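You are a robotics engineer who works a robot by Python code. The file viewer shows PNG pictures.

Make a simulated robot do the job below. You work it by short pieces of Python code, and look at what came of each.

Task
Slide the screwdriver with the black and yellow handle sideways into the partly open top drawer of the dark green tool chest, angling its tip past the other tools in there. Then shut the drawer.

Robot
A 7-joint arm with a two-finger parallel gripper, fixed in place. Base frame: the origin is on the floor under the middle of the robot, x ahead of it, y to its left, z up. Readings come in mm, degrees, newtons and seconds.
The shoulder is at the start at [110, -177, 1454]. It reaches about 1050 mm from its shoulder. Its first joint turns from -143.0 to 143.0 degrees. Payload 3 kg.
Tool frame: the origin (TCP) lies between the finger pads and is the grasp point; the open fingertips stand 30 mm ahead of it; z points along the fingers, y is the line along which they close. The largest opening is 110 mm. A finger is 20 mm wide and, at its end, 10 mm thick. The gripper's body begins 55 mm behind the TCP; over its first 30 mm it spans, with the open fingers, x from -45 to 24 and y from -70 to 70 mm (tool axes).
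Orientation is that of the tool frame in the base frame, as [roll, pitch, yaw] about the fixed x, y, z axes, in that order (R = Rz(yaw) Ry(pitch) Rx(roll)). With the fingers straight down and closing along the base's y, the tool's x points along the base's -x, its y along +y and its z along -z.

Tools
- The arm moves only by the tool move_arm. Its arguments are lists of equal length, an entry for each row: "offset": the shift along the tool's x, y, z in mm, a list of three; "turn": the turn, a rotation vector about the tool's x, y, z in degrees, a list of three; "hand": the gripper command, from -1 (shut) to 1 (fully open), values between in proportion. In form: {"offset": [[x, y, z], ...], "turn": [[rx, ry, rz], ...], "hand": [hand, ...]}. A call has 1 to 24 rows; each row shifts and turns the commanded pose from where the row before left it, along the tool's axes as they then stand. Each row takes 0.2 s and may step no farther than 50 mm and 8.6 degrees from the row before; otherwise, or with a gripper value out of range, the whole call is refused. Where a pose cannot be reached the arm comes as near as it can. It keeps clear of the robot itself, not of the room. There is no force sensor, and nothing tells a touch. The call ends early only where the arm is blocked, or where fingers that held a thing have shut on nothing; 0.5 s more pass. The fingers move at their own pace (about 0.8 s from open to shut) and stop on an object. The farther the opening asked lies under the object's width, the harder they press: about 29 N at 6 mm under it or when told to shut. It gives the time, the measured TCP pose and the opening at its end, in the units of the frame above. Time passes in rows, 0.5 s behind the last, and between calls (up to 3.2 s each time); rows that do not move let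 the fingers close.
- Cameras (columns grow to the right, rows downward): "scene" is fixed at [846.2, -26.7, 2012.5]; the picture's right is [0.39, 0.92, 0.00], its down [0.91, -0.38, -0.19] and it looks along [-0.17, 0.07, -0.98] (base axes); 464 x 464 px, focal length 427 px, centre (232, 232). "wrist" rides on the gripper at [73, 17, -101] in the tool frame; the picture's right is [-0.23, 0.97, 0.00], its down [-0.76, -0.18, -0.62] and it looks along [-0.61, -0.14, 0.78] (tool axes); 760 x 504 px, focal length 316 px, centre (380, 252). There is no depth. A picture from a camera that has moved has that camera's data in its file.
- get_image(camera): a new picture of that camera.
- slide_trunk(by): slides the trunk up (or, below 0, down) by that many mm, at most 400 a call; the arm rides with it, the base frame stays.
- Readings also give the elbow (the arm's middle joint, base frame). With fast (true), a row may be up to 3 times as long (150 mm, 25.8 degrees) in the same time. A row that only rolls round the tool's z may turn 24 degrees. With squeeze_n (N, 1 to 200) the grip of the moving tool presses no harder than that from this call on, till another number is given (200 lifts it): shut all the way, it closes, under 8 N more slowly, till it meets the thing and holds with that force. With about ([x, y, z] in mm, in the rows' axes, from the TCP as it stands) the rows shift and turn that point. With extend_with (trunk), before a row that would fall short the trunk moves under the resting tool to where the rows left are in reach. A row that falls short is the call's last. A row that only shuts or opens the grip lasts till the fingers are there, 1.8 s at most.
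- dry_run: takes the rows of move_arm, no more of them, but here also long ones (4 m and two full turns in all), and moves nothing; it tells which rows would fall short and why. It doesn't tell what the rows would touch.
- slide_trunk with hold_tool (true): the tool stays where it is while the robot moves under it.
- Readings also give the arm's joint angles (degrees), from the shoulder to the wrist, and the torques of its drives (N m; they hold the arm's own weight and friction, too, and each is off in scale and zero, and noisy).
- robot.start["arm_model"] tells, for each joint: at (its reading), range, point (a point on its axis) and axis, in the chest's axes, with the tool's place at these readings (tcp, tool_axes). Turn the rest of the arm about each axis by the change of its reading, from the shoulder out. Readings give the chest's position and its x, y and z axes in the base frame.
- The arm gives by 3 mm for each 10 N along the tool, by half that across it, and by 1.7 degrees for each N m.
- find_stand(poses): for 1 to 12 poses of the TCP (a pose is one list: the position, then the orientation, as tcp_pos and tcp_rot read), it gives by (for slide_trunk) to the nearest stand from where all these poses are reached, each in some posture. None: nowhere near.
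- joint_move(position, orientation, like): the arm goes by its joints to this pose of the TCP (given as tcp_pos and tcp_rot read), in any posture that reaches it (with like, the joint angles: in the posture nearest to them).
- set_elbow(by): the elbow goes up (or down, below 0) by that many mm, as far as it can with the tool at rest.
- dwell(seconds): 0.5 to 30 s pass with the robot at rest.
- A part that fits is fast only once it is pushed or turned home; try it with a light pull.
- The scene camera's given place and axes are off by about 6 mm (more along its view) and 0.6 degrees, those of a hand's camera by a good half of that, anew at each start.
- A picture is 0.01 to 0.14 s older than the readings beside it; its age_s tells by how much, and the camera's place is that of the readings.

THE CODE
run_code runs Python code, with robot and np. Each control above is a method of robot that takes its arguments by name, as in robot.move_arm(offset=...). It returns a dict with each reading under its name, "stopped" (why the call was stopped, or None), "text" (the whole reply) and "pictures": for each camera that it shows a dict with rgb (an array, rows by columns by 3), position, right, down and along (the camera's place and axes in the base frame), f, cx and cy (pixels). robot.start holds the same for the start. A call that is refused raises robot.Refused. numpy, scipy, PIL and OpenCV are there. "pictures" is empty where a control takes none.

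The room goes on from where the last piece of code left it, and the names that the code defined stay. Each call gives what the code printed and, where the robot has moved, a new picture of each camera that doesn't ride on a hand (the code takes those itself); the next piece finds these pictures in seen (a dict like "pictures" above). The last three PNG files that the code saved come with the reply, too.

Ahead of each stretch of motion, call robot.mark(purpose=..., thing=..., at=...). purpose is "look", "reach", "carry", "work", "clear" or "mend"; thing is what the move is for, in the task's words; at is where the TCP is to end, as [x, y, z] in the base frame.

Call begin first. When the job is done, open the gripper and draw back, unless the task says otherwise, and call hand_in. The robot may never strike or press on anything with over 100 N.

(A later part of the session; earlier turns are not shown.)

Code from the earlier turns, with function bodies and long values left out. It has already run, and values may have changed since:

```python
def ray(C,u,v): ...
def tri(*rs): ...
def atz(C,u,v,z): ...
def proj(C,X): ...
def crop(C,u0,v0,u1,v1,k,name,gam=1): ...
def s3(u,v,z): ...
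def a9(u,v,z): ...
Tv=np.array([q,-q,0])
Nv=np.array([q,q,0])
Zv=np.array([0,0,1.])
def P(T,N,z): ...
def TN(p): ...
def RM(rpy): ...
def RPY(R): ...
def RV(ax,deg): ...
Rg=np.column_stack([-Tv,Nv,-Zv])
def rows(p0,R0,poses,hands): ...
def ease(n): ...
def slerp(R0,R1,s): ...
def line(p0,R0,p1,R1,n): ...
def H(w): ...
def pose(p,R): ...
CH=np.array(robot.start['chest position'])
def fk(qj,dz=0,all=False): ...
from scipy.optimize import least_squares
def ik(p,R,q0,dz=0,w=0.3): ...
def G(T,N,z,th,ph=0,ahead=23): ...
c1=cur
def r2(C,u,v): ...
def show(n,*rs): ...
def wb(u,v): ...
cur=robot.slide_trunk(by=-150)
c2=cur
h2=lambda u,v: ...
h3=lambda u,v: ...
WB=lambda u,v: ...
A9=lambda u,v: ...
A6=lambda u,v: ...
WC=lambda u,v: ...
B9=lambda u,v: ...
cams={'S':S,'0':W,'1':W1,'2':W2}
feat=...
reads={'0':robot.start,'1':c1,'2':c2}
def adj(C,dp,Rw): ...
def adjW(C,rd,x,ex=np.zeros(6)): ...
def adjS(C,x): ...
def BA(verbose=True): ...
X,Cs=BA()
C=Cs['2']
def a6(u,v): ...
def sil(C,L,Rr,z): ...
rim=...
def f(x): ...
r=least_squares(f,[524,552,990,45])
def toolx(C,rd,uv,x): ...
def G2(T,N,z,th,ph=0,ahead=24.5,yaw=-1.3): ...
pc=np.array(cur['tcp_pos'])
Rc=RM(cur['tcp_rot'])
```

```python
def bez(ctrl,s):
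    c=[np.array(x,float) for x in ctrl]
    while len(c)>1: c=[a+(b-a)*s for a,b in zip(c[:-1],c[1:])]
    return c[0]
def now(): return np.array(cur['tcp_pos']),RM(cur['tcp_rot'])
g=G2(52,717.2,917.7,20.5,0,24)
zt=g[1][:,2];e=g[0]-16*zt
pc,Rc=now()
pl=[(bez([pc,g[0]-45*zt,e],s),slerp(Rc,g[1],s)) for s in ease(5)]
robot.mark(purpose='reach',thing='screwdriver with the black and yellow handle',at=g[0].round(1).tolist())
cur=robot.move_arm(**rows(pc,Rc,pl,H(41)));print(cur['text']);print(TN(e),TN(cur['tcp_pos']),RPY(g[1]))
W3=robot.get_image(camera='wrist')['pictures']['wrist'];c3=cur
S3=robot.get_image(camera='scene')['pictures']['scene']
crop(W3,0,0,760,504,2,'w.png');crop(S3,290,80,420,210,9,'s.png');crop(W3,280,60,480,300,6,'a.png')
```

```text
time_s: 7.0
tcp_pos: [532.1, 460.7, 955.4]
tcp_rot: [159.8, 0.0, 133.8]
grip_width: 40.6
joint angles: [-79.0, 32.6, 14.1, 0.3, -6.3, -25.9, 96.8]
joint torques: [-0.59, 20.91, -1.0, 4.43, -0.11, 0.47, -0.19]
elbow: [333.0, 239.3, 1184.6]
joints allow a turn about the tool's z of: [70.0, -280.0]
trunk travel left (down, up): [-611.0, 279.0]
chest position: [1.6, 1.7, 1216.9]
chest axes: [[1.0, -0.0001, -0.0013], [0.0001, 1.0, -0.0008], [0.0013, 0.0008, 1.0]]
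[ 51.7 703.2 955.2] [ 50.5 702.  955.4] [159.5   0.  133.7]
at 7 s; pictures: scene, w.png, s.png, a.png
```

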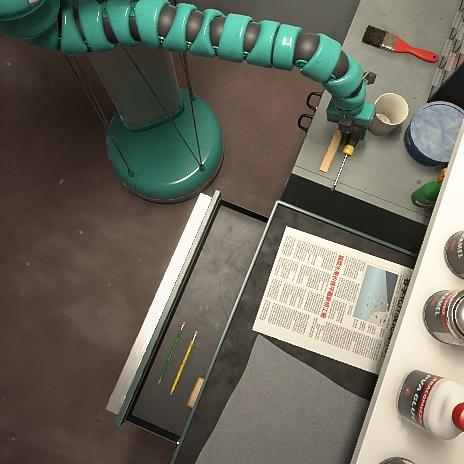

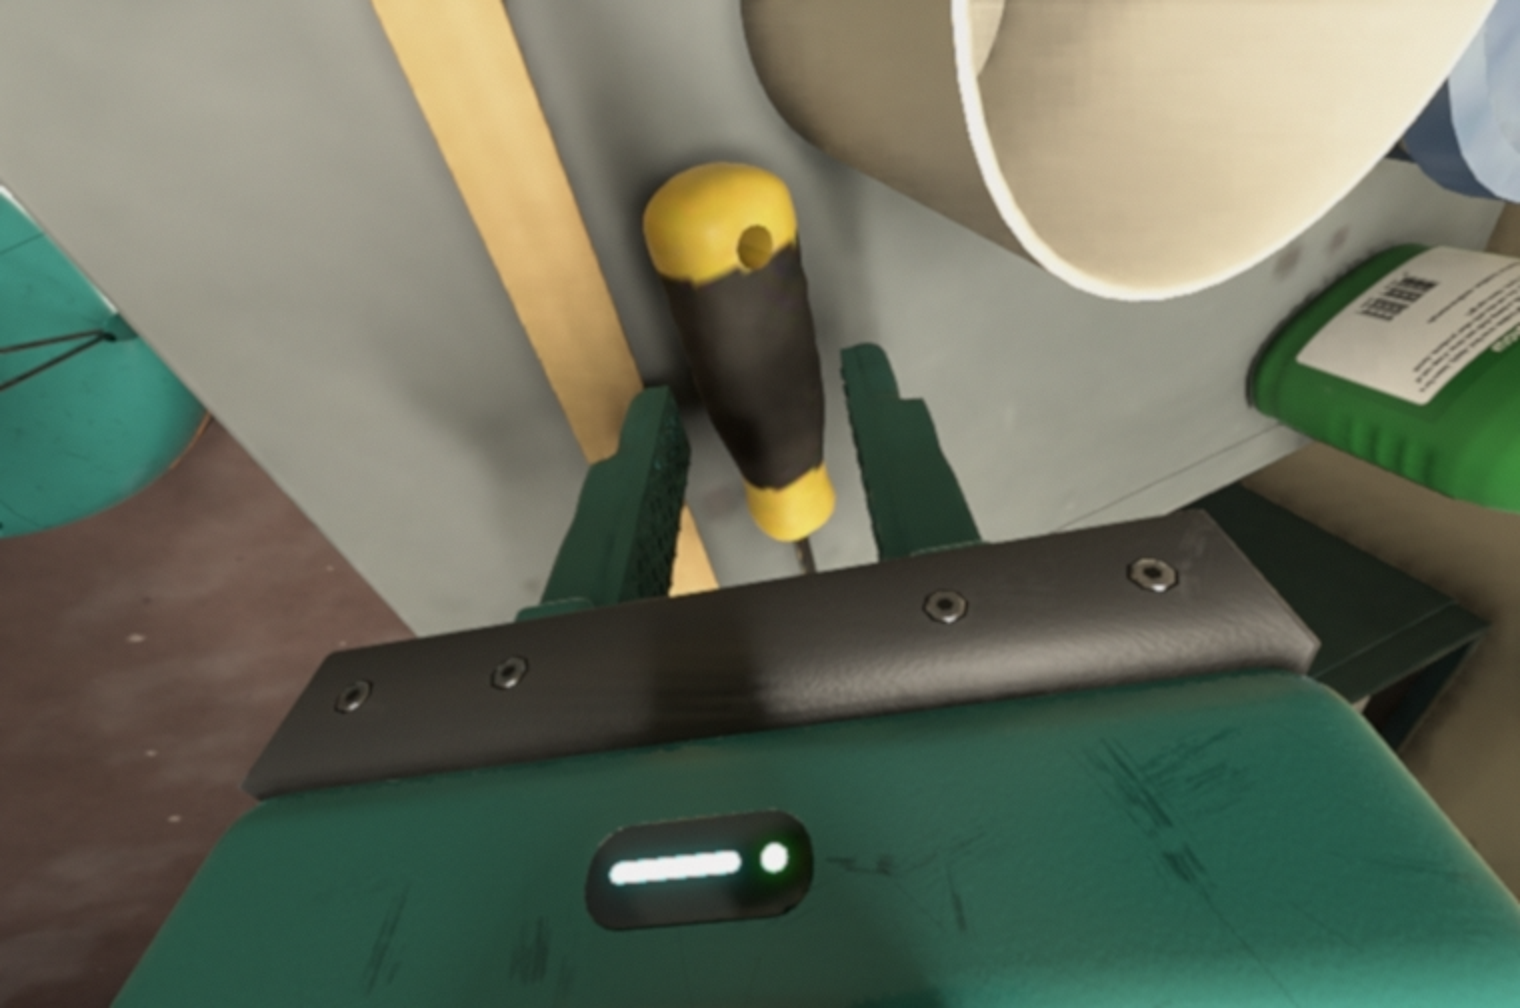

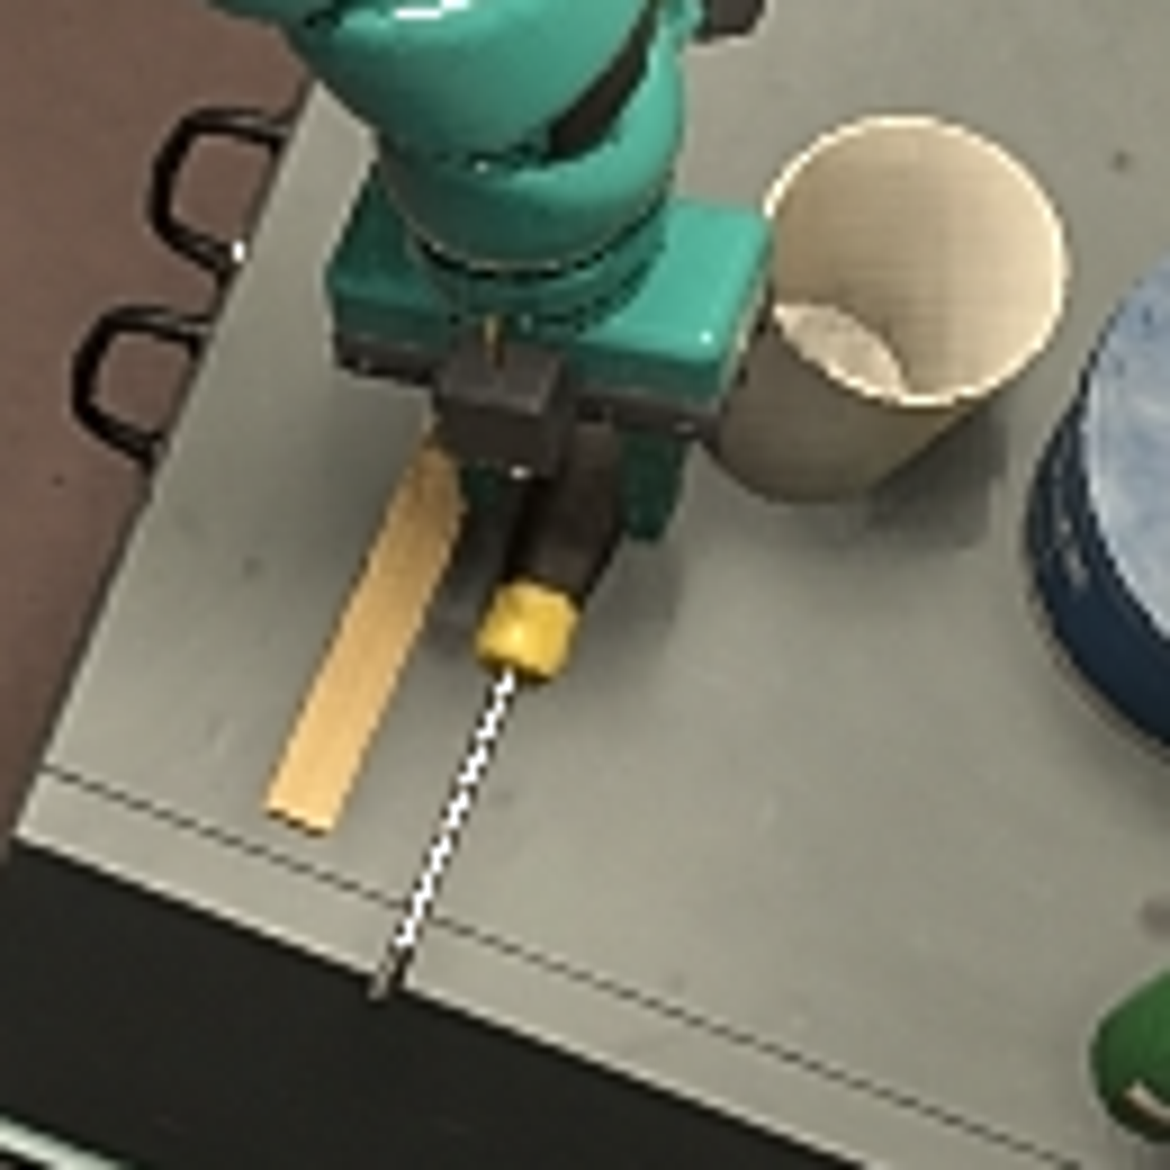

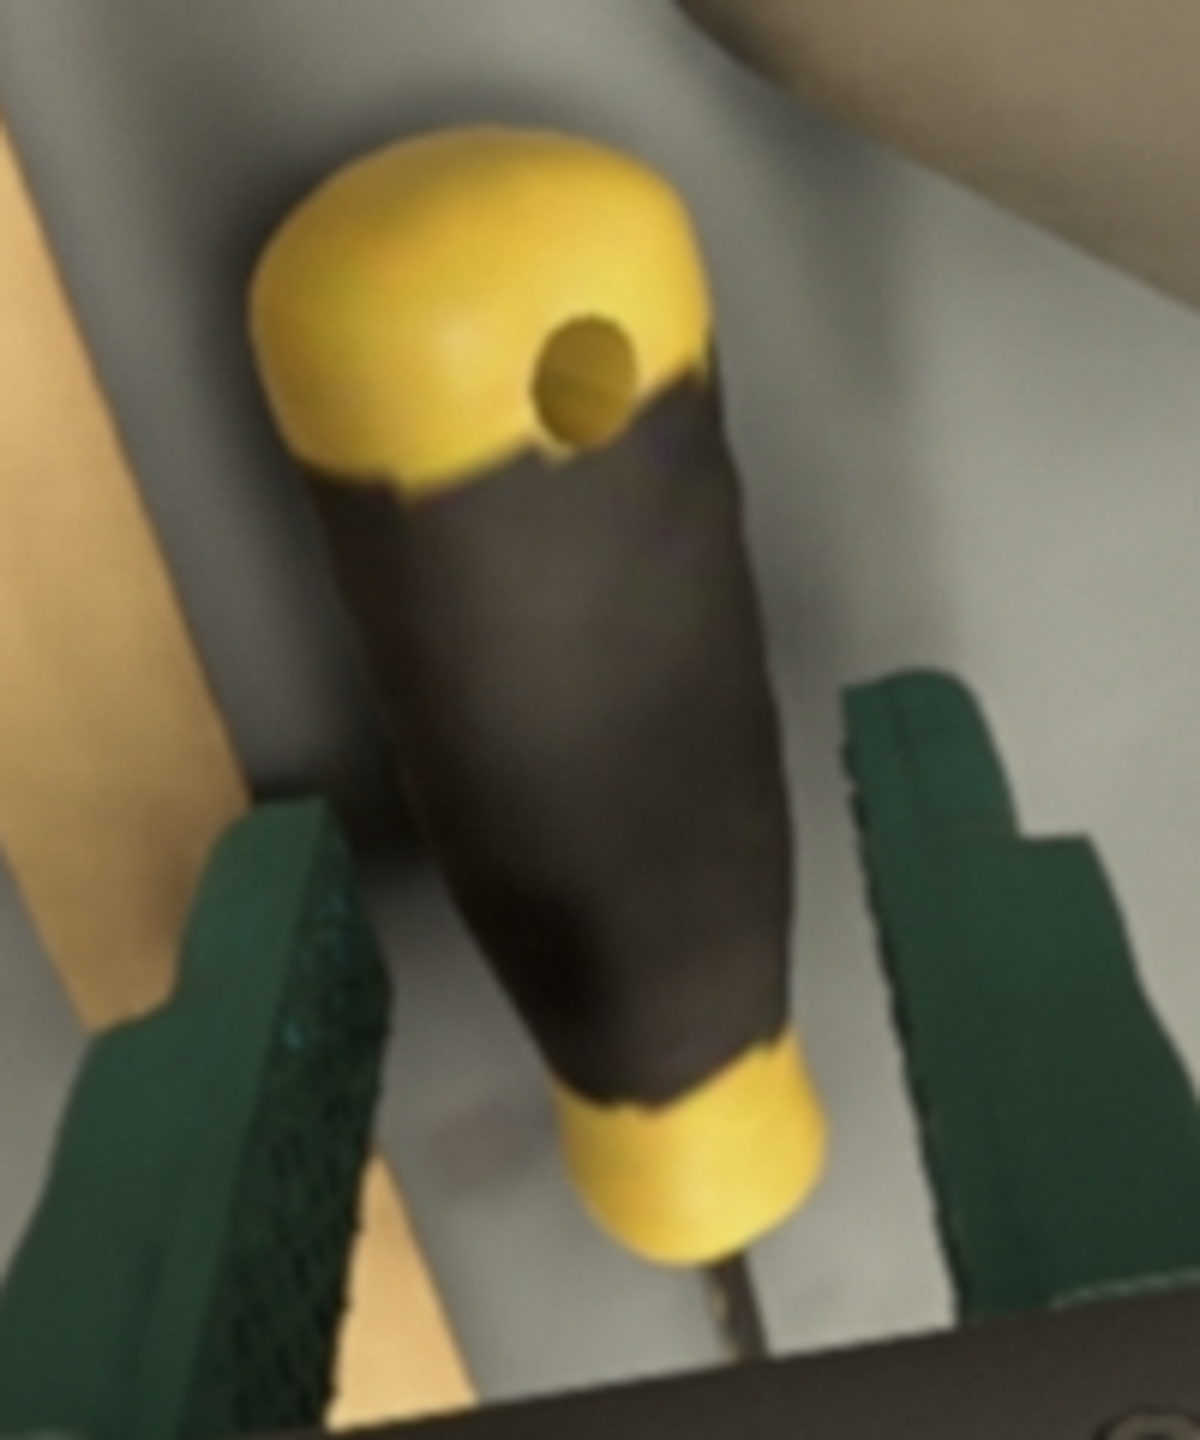

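```python
c6=lambda u,v:(280+u/6,60+v/6)
cams['3']=W3;reads['3']=c3
feat['hole']['3']=c6(585,382);feat['hole']['2']=a6(516,286)
feat['notch']={'1':A6(305,325),'2':a6(376,384),'3':c6(408,503)}
feat['notch2']={'2':a6(533,937),'3':c6(650,1112),'1':A6(448,703)}
feat['b_spot2']['3']=c6(482,1150)
feat['f_1']['3']=h2(136,638);feat['f_2']['3']=h2(152,753);feat['f_3']['3']=h2(175,819);feat['f_4']['3']=h2(342,643)
feat['chestback']['3']=h2(1489,626)
X,Cs=BA()
for L,Rr in [((252,340),(706,270)),((300,480),(722,400)),((365,660),(755,590)),((410,800),(780,730)),((460,920),(793,860)),((565,1170),(828,1130))]:
    print(sil(Cs['3'],c6(*L),c6(*Rr),X[12]+16.5))
print('stick',[TN(atz(Cs['3'],*c6(*uv),X[12]+5)) for uv in [(0,110),(250,800),(478,1400)]])
```

```text
rms 0.5244262619236458 [ -1.18   4.14   2.3    0.19  -0.34  -0.09   4.6    0.35  -9.72  -0.02   0.01  -0.1  901.07] 1.8367805338679186
[ 0.4   0.59  0.23  0.06 -0.04  0.   -0.41 -0.17 -0.39  0.05  0.07  0.01 -0.54  0.61  0.33 -0.05  0.   -0.07  0.06 -0.3  -0.02 -0.   -0.    0.09]
hole [ 13.4 719.6 932.7] [1.1 0.7 2.3]
st3 [169.1 683.8 906.9] [1.3 0.9 1.9]
st4 [168.4 662.4 905.8] [1.3 1.  1.9]
st1 [-71.  669.6 905.7] [1.3 1.3 3. ]
st2 [-70.  691.9 906.6] [1.3 1.4 2.9]
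b_spot2 [ 93.8 696.7 901.1] [1.3 0.9 1.9]
b_sp3 [ 95.9 925.3 901.1] [2.2 1.5 1.9]
b_sp4 [ 96.6 948.9 901.1] [2.6 1.7 1.9]
b_sp [ 94.4 632.2 901.1] [2.  1.7 1.9]
b_corner [202.8 594.9 901. ] [1.5 1.3 1.8]
f_1 [ 532.6 -222.5    0.3] [4.3 4.5 1.9]
f_2 [ 765.8 -386.5   -0.2] [5.  5.4 1.9]
f_3 [ 940.8 -482.4   -0. ] [5.6 6.8 2. ]
f_4 [707.7  11.2  -0.4] [4.2 4.1 1.9]
anchor [ 75.7 226.7 202.2] [3.2 3.4 6.2]
chestback [ 313.5 1043.3  968.9] [4.7 1.7 2.5]
dr_out [333.  426.5 932.1] [1.8 1.9 2. ]
dr_in [332.3 440.  930. ] [1.8 1.8 2. ]
hd_out [356.2 393.7 930.2] [1.9 2.  2. ]
notch [ 18.3 705.9 927.9] [1.4 0.6 3.2]
notch2 [ 81.6 711.  923.2] [1.6 0.8 2.6]
[ 1.4 -0.8 -1.6  0.5  0.7 -0.  -0.2  0.1 -0.2 -1.7  0.7 -1.2  0.3 -1.2  1.2 -0.8  0.1 -0.8]
(np.float64(9.8), np.float64(717.4), np.float64(33.8))
(np.float64(19.9), np.float64(716.9), np.float64(33.1))
(np.float64(35.5), np.float64(716.8), np.float64(32.5))
(np.float64(48.5), np.float64(716.4), np.float64(32.4))
(np.float64(61.4), np.float64(716.1), np.float64(30.5))
(np.float64(92.6), np.float64(715.8), np.float64(26.6))
stick [array([-10.7, 690.2, 906.1]), array([ 44.8, 688. , 906.1]), array([122.5, 686. , 906.1])]
at 7 s; pictures: none, as the robot has not moved
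```

```python
g=G2(51,716.9,917.6,20.3,0,24)
pc,Rc=now()
pl=line(pc,Rc,*g,3)
pl+=[(g[0]+1.0*g[1][:,2],g[1])]
pl+=[pl[-1]]
cur=robot.move_arm(**rows(pc,Rc,pl,[H(41)]*3+[-1,-1]));print(cur['text']);print(TN(pl[-1][0]),TN(cur['tcp_pos']))
W4=robot.get_image(camera='wrist')['pictures']['wrist'];c4=cur
S4=robot.get_image(camera='scene')['pictures']['scene']
crop(S4,290,80,420,210,9,'s.png');crop(W4,280,60,480,300,6,'a.png')
```

```text
time_s: 8.1
tcp_pos: [537.0, 465.2, 941.4]
tcp_rot: [159.3, -0.1, 133.7]
grip_width: 32.7
joint angles: [-75.3, 32.2, 11.7, 0.1, -5.5, -25.3, 98.2]
joint torques: [-0.81, 11.29, 0.61, -3.06, -0.15, -1.01, -0.18]
elbow: [340.7, 239.3, 1175.8]
joints allow a turn about the tool's z of: [70.0, -280.0]
trunk travel left (down, up): [-611.0, 279.0]
chest position: [0.9, 1.3, 1217.0]
chest axes: [[1.0, 0.0001, -0.0008], [-0.0001, 1.0, -0.0005], [0.0008, 0.0005, 1.0]]
[ 50.8 708.9 939.2] [ 50.8 708.7 941.4]
at 8 s; pictures: scene, s.png, a.png
```

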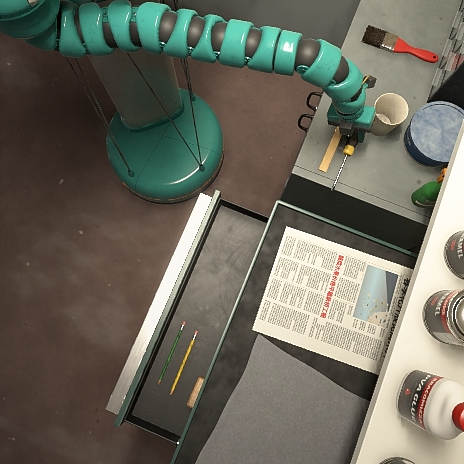

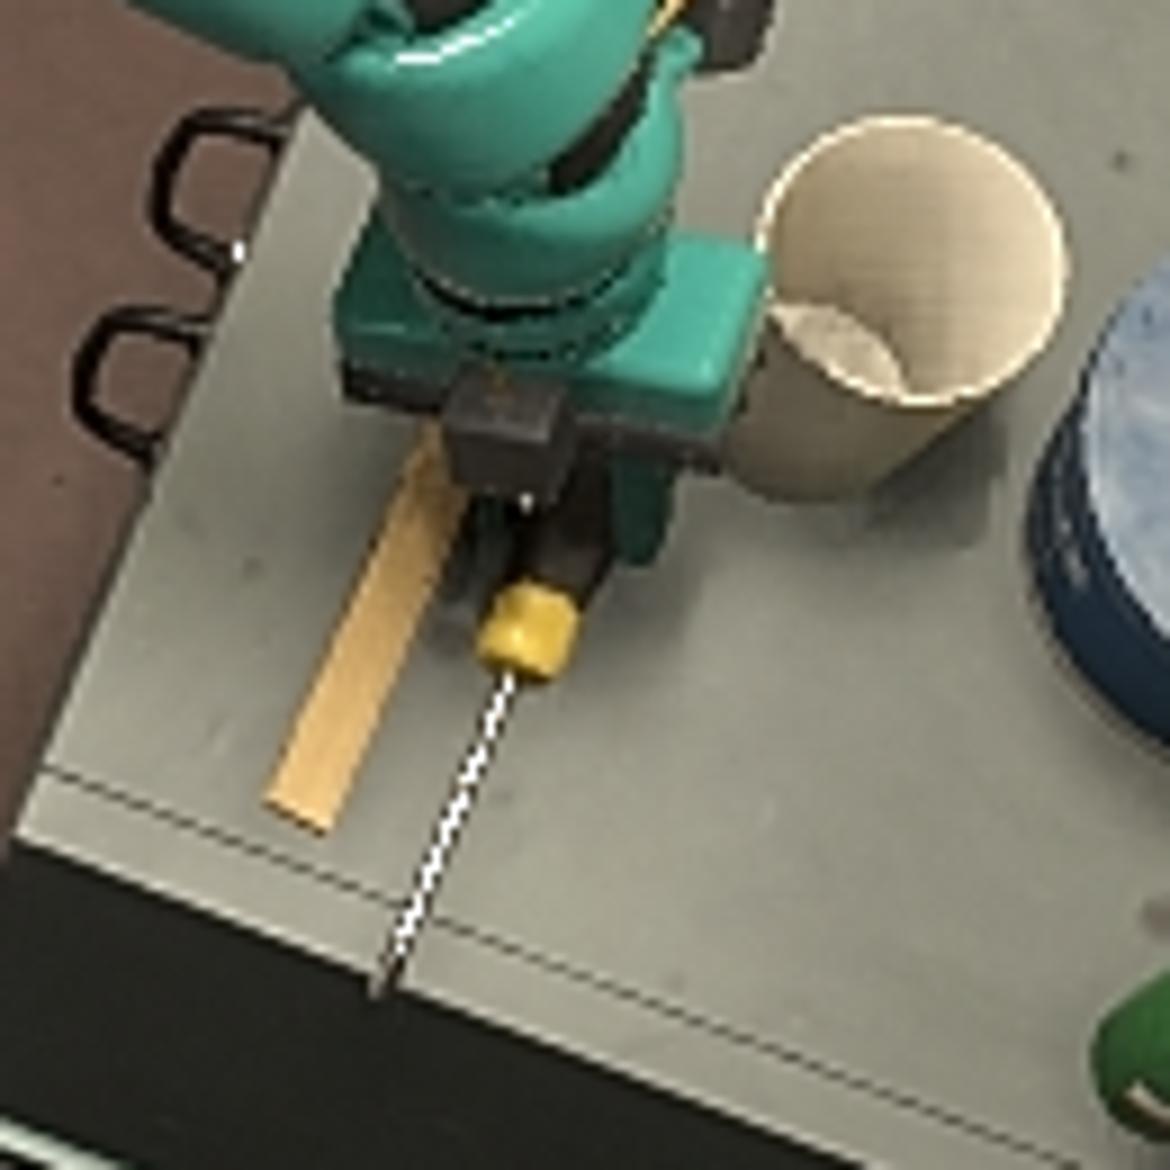

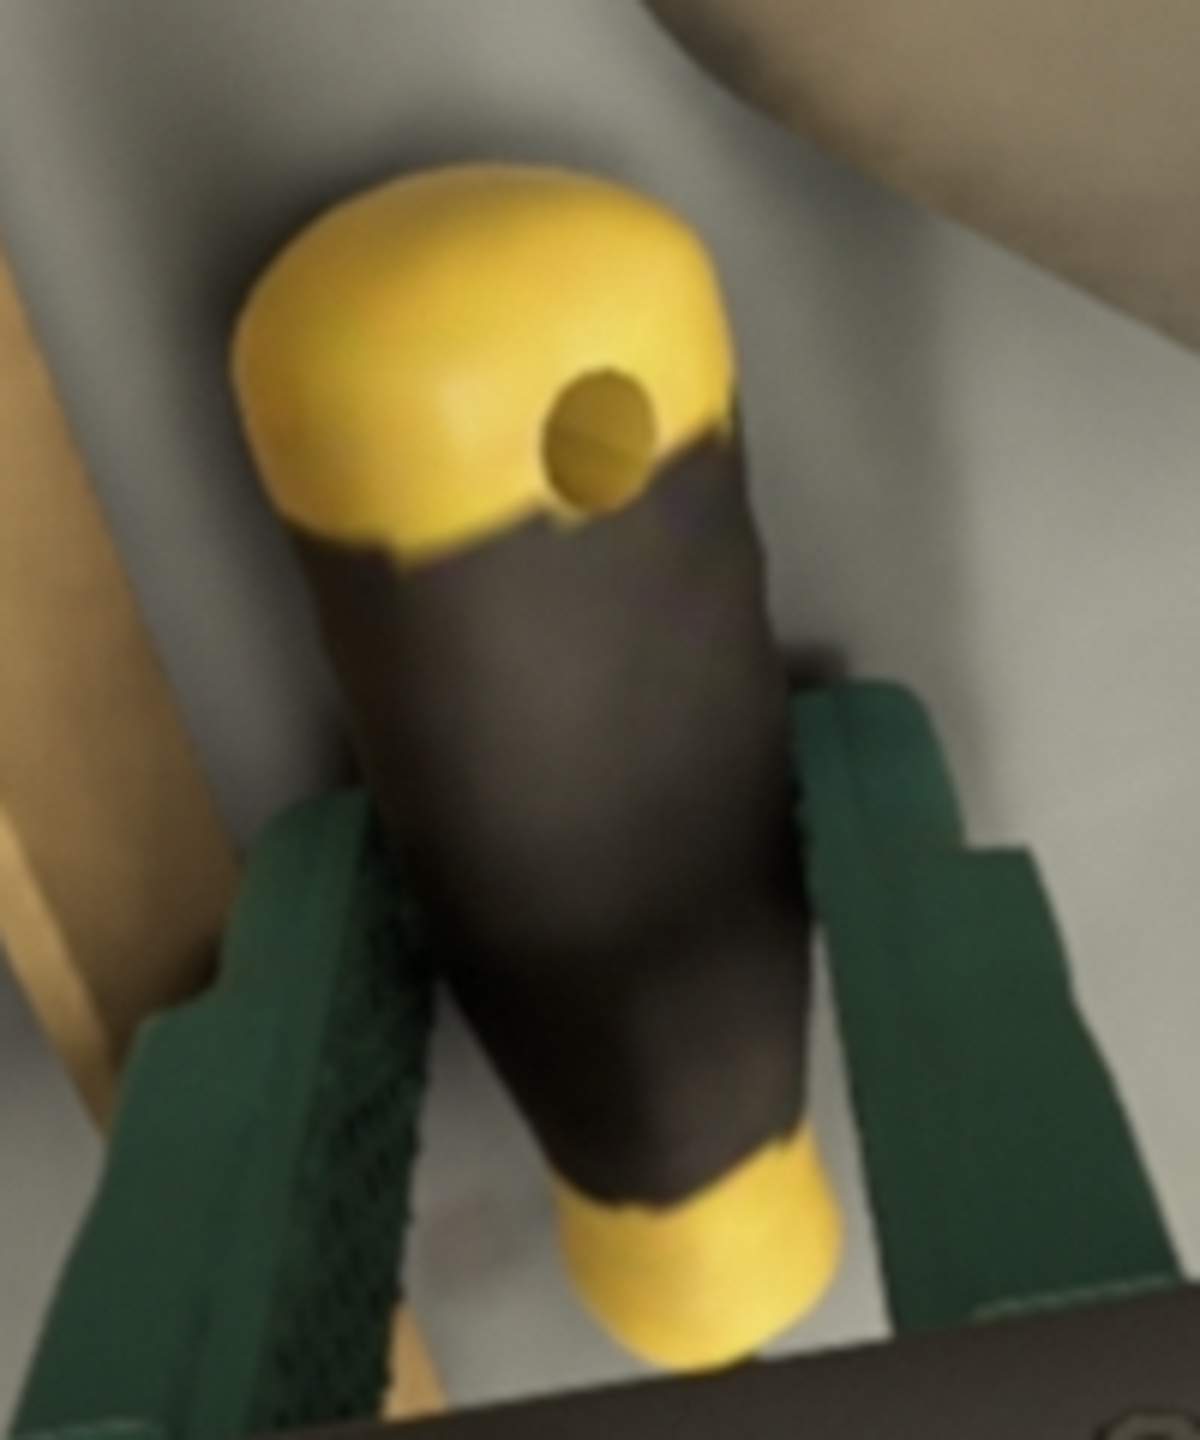

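```python
CS=Cs['S']
def t3(u,v,z): return TN(atz(CS,u/3,v/3,z))
def tb(u,v,z): return TN(atz(CS,*B9(u,v),z))
A8=lambda u,v:(90+u/8,300+v/8)
def ta(u,v,z): return TN(atz(CS,*A8(u,v),z))
print('front top',tb(412,175,931),tb(452,190,931),ta(192,1000,931),ta(228,1018,931))
print('handle',tb(275,205,930),ta(122,870,930))
for z in (910,920): print('side top',z,tb(455,258,z),tb(890,434,z),ta(278,960,z),ta(703,1143,z))
for z in (850,860,870,880): print('floor',z,tb(462,315,z),tb(870,475,z),ta(332,918,z),ta(725,1092,z))
for z in (969,): print('chest top',z,tb(962,270,z),tb(602,1165,z),t3(510,1390,z),t3(1248,762,z))
for z in (865,): print('pencils',ta(755,172,z),ta(543,688,z),ta(855,243,z),ta(643,768,z))
Rh=RM(c4['tcp_rot']);ph_=np.array(c4['tcp_pos'])
sd_local={k:Rh.T@(P(*v)-ph_) for k,v in dict(butt=(-6,717.8,917.4),c=(51,716.5,917.4),tip=(214.5,713.3,915)).items()}
print(sd_local)
def G3(T,N,z,th,ph=0,yaw=0): return G2(T,N,z,th,ph,25.2,yaw)
way=[G3(65,685,985,20),G3(150,600,1010,12),G3(280,520,1000,6,5),G3(380,495,965,4,12),G3(440,495,925,4,12),G3(470,495,880,4,0)]
print(robot.dry_run(**rows(*now(),way,-1))['text'])
for x in way: print(robot.find_stand(poses=[pose(*x)])['text'])
print([TN(way[3][0]+way[3][1]@v) for v in sd_local.values()])
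```

```text
front top [332.8 426.9 931. ] [332.6 439.5 931. ] [960.8 427.  931. ] [961.3 438.9 931. ]
handle [356.2 393.2 930. ] [936.  391.8 930. ]
side top 910 [346.1 445.5 910. ] [346.9 584.6 910. ] [947.4 443.2 910. ] [946.2 583.3 910. ]
side top 920 [348.5 446.8 920. ] [349.3 584.6 920. ] [944.3 444.4 920. ] [943.1 583.4 920. ]
floor 850 [347.7 447.2 850. ] [346.9 583.8 850. ] [947.5 446.3 850. ] [947.7 583.9 850. ]
floor 860 [350.  448.4 860. ] [349.2 583.8 860. ] [944.6 447.5 860. ] [944.9 583.9 860. ]
floor 870 [352.3 449.6 870. ] [351.4 583.8 870. ] [941.8 448.7 870. ] [942.  583.8 870. ]
floor 880 [354.5 450.7 880. ] [353.8 583.7 880. ] [938.9 449.9 880. ] [939.2 583.8 880. ]
chest top 969 [309.4 586.1 969. ] [578.1 586.1 969. ] [974.6 584.  969. ] [307.2 954.5 969. ]
pencils [680.2 480.  865. ] [854.6 481.5 865. ] [688.8 519.5 865. ] [864.7 521.1 865. ]
{'butt': array([56.92098753, -1.17784735, 25.31743464]), 'c': array([-0.0937479 , -1.14874179, 25.22205587]), 'tip': array([-163.62820371,   -1.41892724,   27.3804727 ])}
would fall short: row 3, 4, 5, 6 (row 3: joint 3, 6 at its end (1 is at the shoulder); short by 125.0 mm and 6.0 degrees; the last pose is in reach with the trunk moved by 50.0 mm; with extend_with the robot looks for a place from which the rows are in reach)
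by: 0.0
by: 0.0
by: 200.0
by: -100.0
by: 0.0
by: 100.0
[array([324.3, 493. , 976.6]), array([380.1, 493.9, 964.9]), array([539.6, 496.1, 928.8])]
at 9 s; pictures: scene
```

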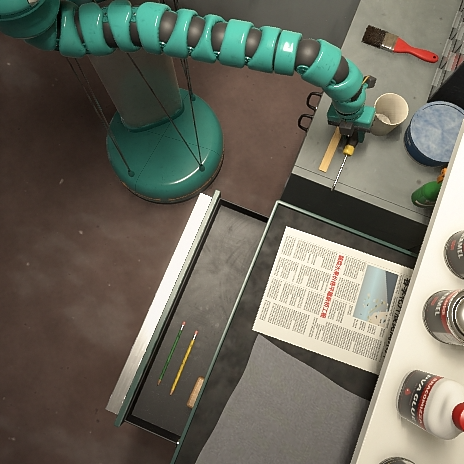

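```python
def atT(C,uv,T):
    p,d=ray(C,*uv);return TN(p+d*(T-p@Tv)/(d@Tv))
print('lip',atT(Cs['0'],WC(163,710),356),atT(Cs['0'],WC(207,650),356),'front bottom',atT(Cs['0'],WC(443,515),333),'side top',atT(Cs['0'],WC(400,708),347),atT(Cs['0'],WC(810,758),347))
def F(T,N,z,th,ph=0): return G2(T,N,z,th,ph,30,0)
def dense(way,k=3):
    out=[]
    for a,b in zip(way[:-1],way[1:]):
        out+=[(a[0]+(b[0]-a[0])*s,slerp(a[1],b[1],s)) for s in np.arange(1,k+1)/k]
    return out
for D in (60,90,120,150):
    w0=G3(62,690,945+D,20)
    way=[w0,G3(170,600,1000+D/3,12),G3(280,520,1000,6,5),G3(380,495,965,4,12),G3(440,495,925,4,12),G3(470,495,880,4,0),F(475,490,950,6),F(520,420,965,15),F(570,370,950,25),F(590,365,915,30),F(590,540,915,30)]
    way=[(p-D*Zv,R) for p,R in way]
    print(D,robot.dry_run(**rows(*now(),[way[0]]+dense(way,2),-1))['text'])
```

```text
lip [356.  394.  930.4] [356.  393.  906.6] front bottom [333.  427.9 844.7] side top [347.  446.7 909.9] [347.  564.1 873. ]
60 would fall short: row 4, 5, 6, 7, 8, 9, 10, 11, 12, 13, 14, 15, 16, 17, 18, 19, 20, 21 (row 4: joint 3, 6 at its end (1 is at the shoulder); short by 54.0 mm and 3.0 degrees; another posture of the arm reaches the last pose; with extend_with the robot looks for a place from which the rows are in reach)
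90 would fall short: row 4, 5, 6, 7, 8, 9, 10, 11, 12, 13, 14, 15, 16, 17, 18, 19, 20 (row 4: joint 3, 6 at its end (1 is at the shoulder); short by 53.0 mm and 3.0 degrees; another posture of the arm reaches the last pose; with extend_with the robot looks for a place from which the rows are in reach)
120 would fall short: row 4, 5, 6, 7, 8 (row 4: joint 3, 6 at its end (1 is at the shoulder); short by 42.0 mm and 2.0 degrees; another posture of the arm reaches the last pose; with extend_with the robot looks for a place from which the rows are in reach)
150 would fall short: row 4, 5, 6 (row 4: joint 3, 6 at its end (1 is at the shoulder); short by 8.0 mm and 0.0 degrees; another posture of the arm reaches the last pose; with extend_with the robot looks for a place from which the rows are in reach)
at 9 s; pictures: scene
```

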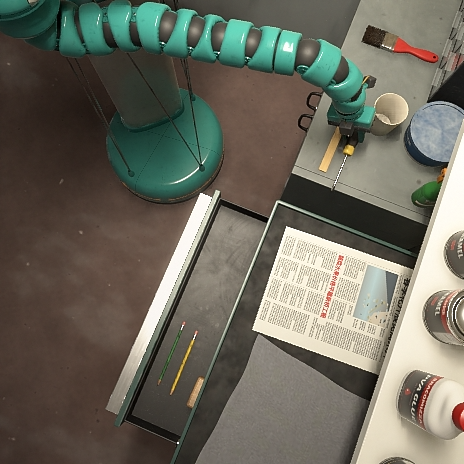

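```python
from scipy.interpolate import PchipInterpolator
def spline(keys,n,fn):
    K=np.array(keys,float);d=np.r_[0,np.cumsum(np.linalg.norm(np.diff(K[:,:3],axis=0),axis=1))]
    sp=PchipInterpolator(d/d[-1],K);return [fn(*sp(s)) for s in ease(n)]
for D in (140,160):
    keys=[(58,692,945+D,20,0,-1),(170,595,1030,12,2,0),(275,520,985,6,6,0),(370,500,958,4,10,0)]
    way=[G3(*keys[0])]+spline(keys,13,G3)+[G3(430,500,920,4,12),G3(470,500,866,4,0),F(472,495,945,6),F(520,420,960,15),F(570,372,945,25),F(590,365,915,30),F(590,450,915,30),F(590,540,915,30),F(580,470,950,30)]
    way=[(p-D*Zv,R) for p,R in way]
    print(D,robot.dry_run(**rows(*now(),way,-1))['text'])
for p,R in spline(keys,13,G3): print([TN(p+R@v) for v in sd_local.values()])
```

```text
140 would fall short: row 9, 10, 11 (row 9: joint 3, 6 at its end (1 is at the shoulder); short by 30.0 mm and 2.0 degrees; another posture of the arm reaches the last pose; with extend_with the robot looks for a place from which the rows are in reach)
160 every row is in reach
[array([  10.7,  682.6, 1096.7]), array([  67.7,  681.7, 1096.8]), array([ 231.2,  679.8, 1094.5])]
[array([  25.5,  668.5, 1085.3]), array([  82.5,  667.9, 1085.2]), array([ 246. ,  666.6, 1082.5])]
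[array([  45. ,  650.7, 1071.5]), array([ 102. ,  650.4, 1071.1]), array([ 265.5,  650. , 1067.6])]
[array([  68.4,  630.1, 1056.4]), array([ 125.5,  630.2, 1055.5]), array([ 288.9,  630.7, 1050.7])]
[array([  95.1,  607.9, 1041. ]), array([ 152.1,  608.2, 1039.6]), array([ 315.5,  609.4, 1033. ])]
[array([ 124.1,  584.5, 1026.3]), array([ 181. ,  585. , 1024.1]), array([ 344.3,  586.4, 1015.5])]
[array([ 154.3,  558.6, 1013. ]), array([ 211.2,  559.1, 1009.8]), array([374.3, 560.7, 998.2])]
[array([ 185.4,  534.8, 1001.4]), array([242.2, 535.4, 996.9]), array([405.1, 537.2, 981.6])]
[array([216.8, 518.8, 991.2]), array([273.5, 519.4, 985.4]), array([435.9, 521.2, 966.4])]
[array([247.5, 509.3, 982.5]), array([304. , 510. , 975.5]), array([466. , 511.8, 953. ])]
[array([275.5, 502.8, 975.7]), array([331.9, 503.5, 967.6]), array([493.4, 505.3, 941.7])]
[array([298.4, 499.4, 970.8]), array([354.7, 500.1, 961.6]), array([515.7, 501.9, 933. ])]
[array([313.9, 498.1, 967.7]), array([370.1, 498.9, 957.9]), array([530.8, 500.7, 927.4])]
at 9 s; pictures: scene
```

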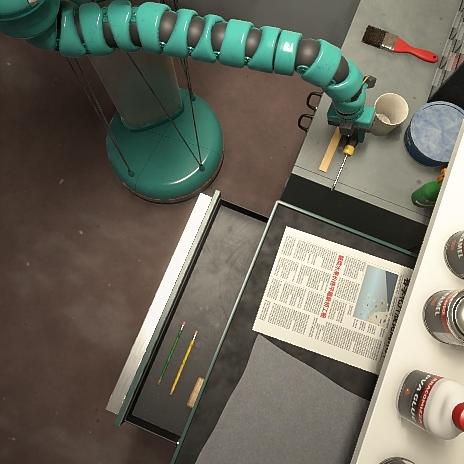

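```python
place=G3(470,500,866.5,4,0)
robot.mark(purpose='carry',thing='screwdriver with the black and yellow handle',at=place[0].round(1).tolist())
pc,Rc=now();e=G3(58,694,952,20,0,-1)
pl=[(bez([pc,pc+P(0,-4,22),e[0]],s),slerp(Rc,e[1],s)) for s in ease(4)]
cur=robot.move_arm(**rows(pc,Rc,pl,-1));print(cur['text']);print(TN(e[0]),TN(cur['tcp_pos']))
W5=robot.get_image(camera='wrist')['pictures']['wrist'];c5=cur
S5=robot.get_image(camera='scene')['pictures']['scene']
crop(S5,290,80,420,210,9,'s.png');crop(W5,280,60,480,300,6,'a.png')
```

```text
time_s: 10.8
tcp_pos: [526.8, 442.3, 973.3]
tcp_rot: [160.3, 0.0, 134.3]
grip_width: 32.7
joint angles: [-84.8, 30.6, 18.3, 5.1, -2.2, -30.6, 93.1]
joint torques: [-1.31, 21.58, -0.19, 6.01, 0.08, 0.71, -0.18]
elbow: [322.0, 227.1, 1163.3]
joints allow a turn about the tool's z of: [80.0, -280.0]
trunk travel left (down, up): [-611.0, 279.0]
chest position: [1.9, 0.8, 1210.1]
chest axes: [[1.0, 0.0, -0.0013], [0.0, 1.0, -0.0008], [0.0013, 0.0008, 1.0]]
[ 57.8 685.4 975.7] [ 59.8 685.3 973.3]
at 11 s; pictures: scene, s.png, a.png
```

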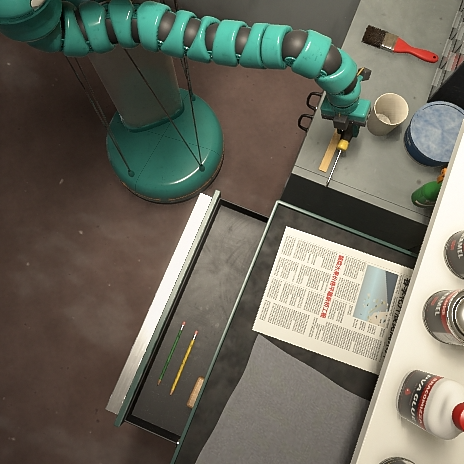

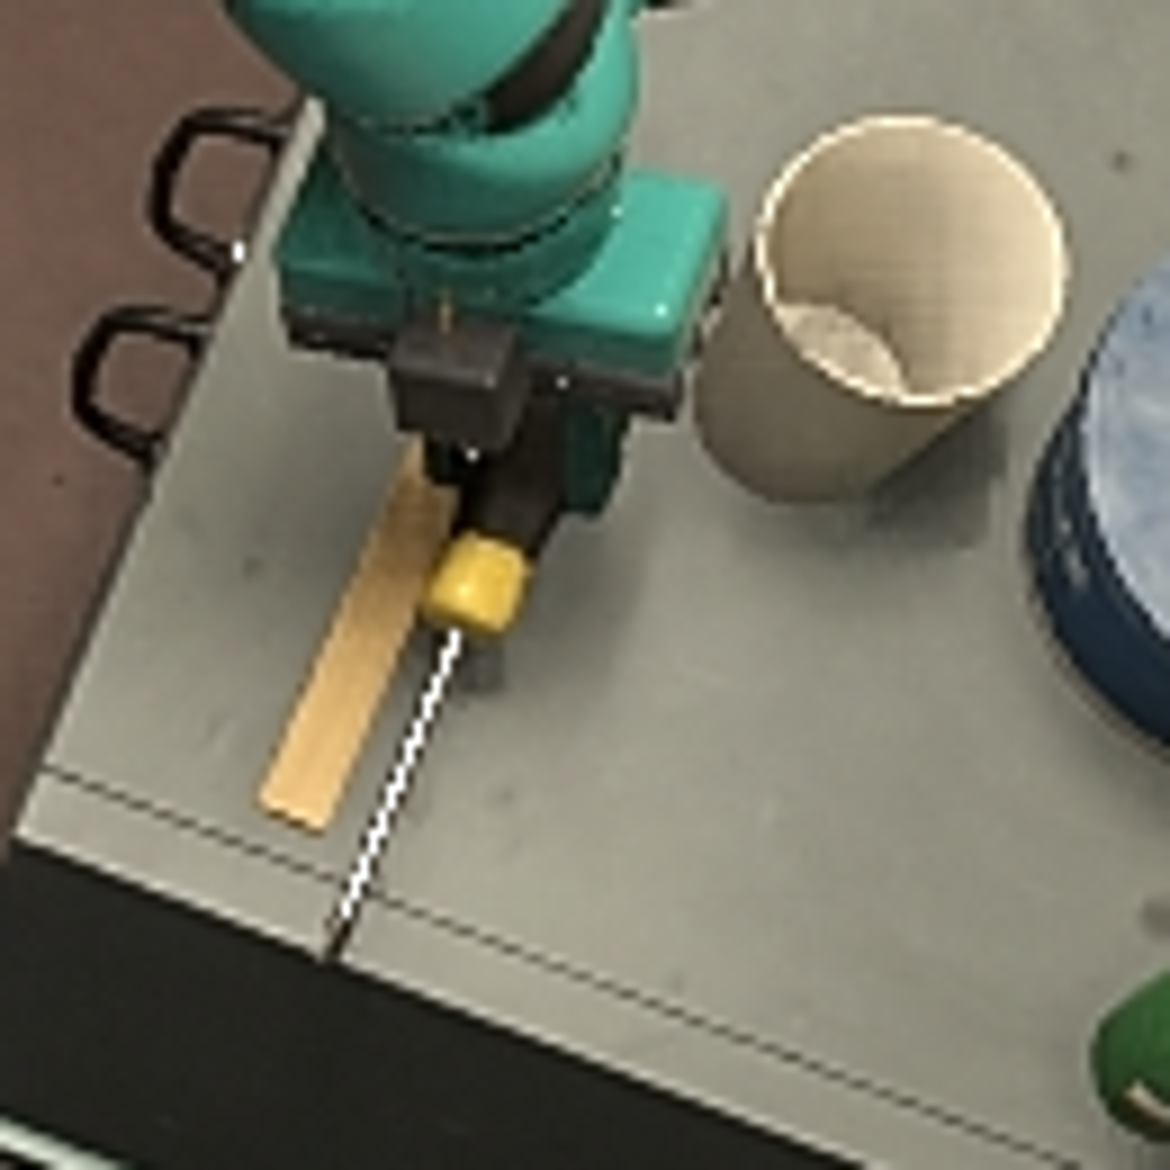

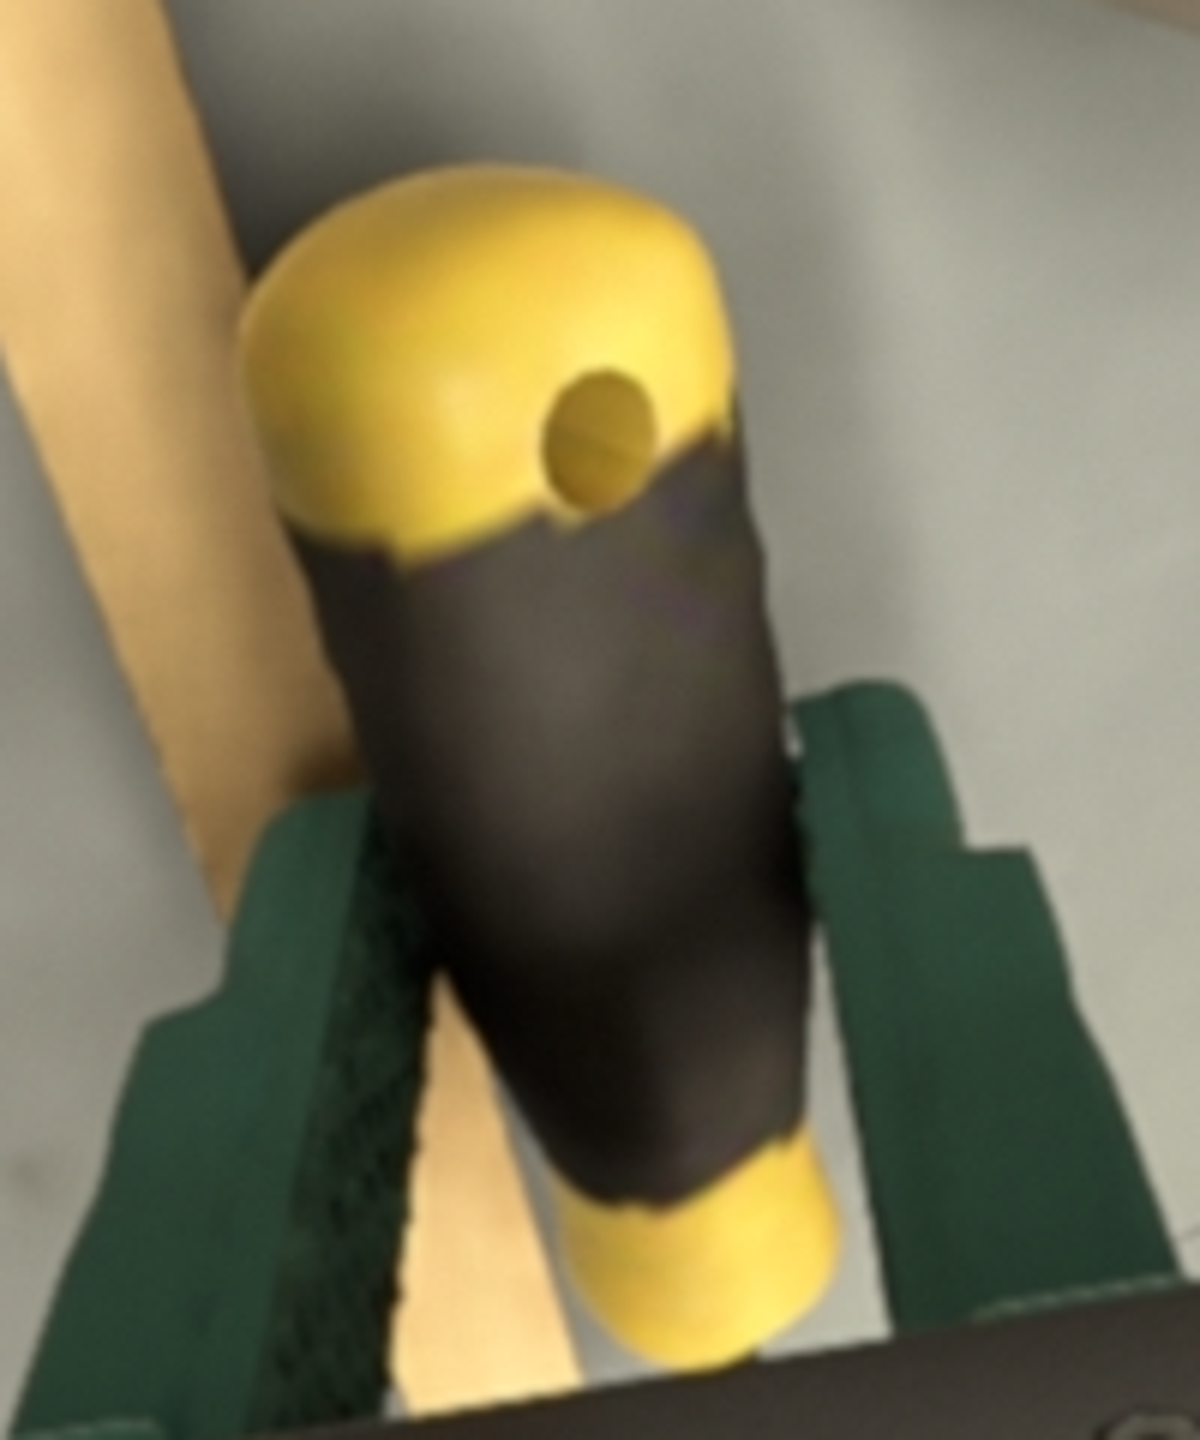

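```python
cur=robot.slide_trunk(by=170);print(cur['text'])
pc,Rc=now();cc=TN(pc+25.2*Rc[:,2])
keys=[(*cc,20,0,-1),(170,595,1035,12,2,0),(275,520,985,6,6,0),(370,500,958,4,10,0)]
rw=rows(pc,Rc,spline(keys,14,G3),-1)
d=robot.dry_run(**rw)['text'];print(d,np.linalg.norm(rw['offset'],axis=1).max())
if d.startswith('every') and cur['grip_width']>30:
    cur=robot.move_arm(**rw);print(cur['text']);print(TN(cur['tcp_pos']))
W6=robot.get_image(camera='wrist')['pictures']['wrist'];c6r=cur
S6=robot.get_image(camera='scene')['pictures']['scene']
crop(S6,0,0,464,464,3,'s.png');crop(W6,0,0,760,504,2,'w.png',0.8)
```

```text
time_s: 13.3
tcp_pos: [526.4, 443.2, 1141.7]
tcp_rot: [160.2, 0.0, 134.3]
grip_width: 32.7
joint angles: [-84.9, 30.5, 18.5, 5.2, -2.1, -30.7, 93.1]
joint torques: [-1.63, 21.87, -0.42, 6.1, -0.09, 0.77, -0.21]
elbow: [321.4, 227.0, 1332.1]
trunk travel left (down, up): [-770.0, 120.0]
chest position: [2.1, 1.6, 1377.2]
chest axes: [[1.0, 0.0, -0.0013], [0.0, 1.0, -0.0008], [0.0013, 0.0008, 1.0]]
every row is in reach 39.660541738609666
time_s: 17.4
tcp_pos: [615.7, 86.7, 986.1]
tcp_rot: [175.8, -9.5, 135.4]
grip_width: 32.7
joint angles: [-57.9, 14.5, 32.8, 16.4, 61.2, -39.2, 82.5]
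joint torques: [-1.33, 15.83, 7.73, 2.64, 0.62, 0.29, -0.13]
elbow: [457.9, -79.0, 1173.5]
joints allow a turn about the tool's z of: [90.0, -250.0]
trunk travel left (down, up): [-770.0, 120.0]
chest position: [1.5, 0.6, 1377.3]
chest axes: [[1.0, 0.0, -0.0018], [0.0, 1.0, 0.0005], [0.0018, -0.0005, 1.0]]
[374.1 496.7 986.1]
at 17 s; pictures: scene, s.png, w.png
```

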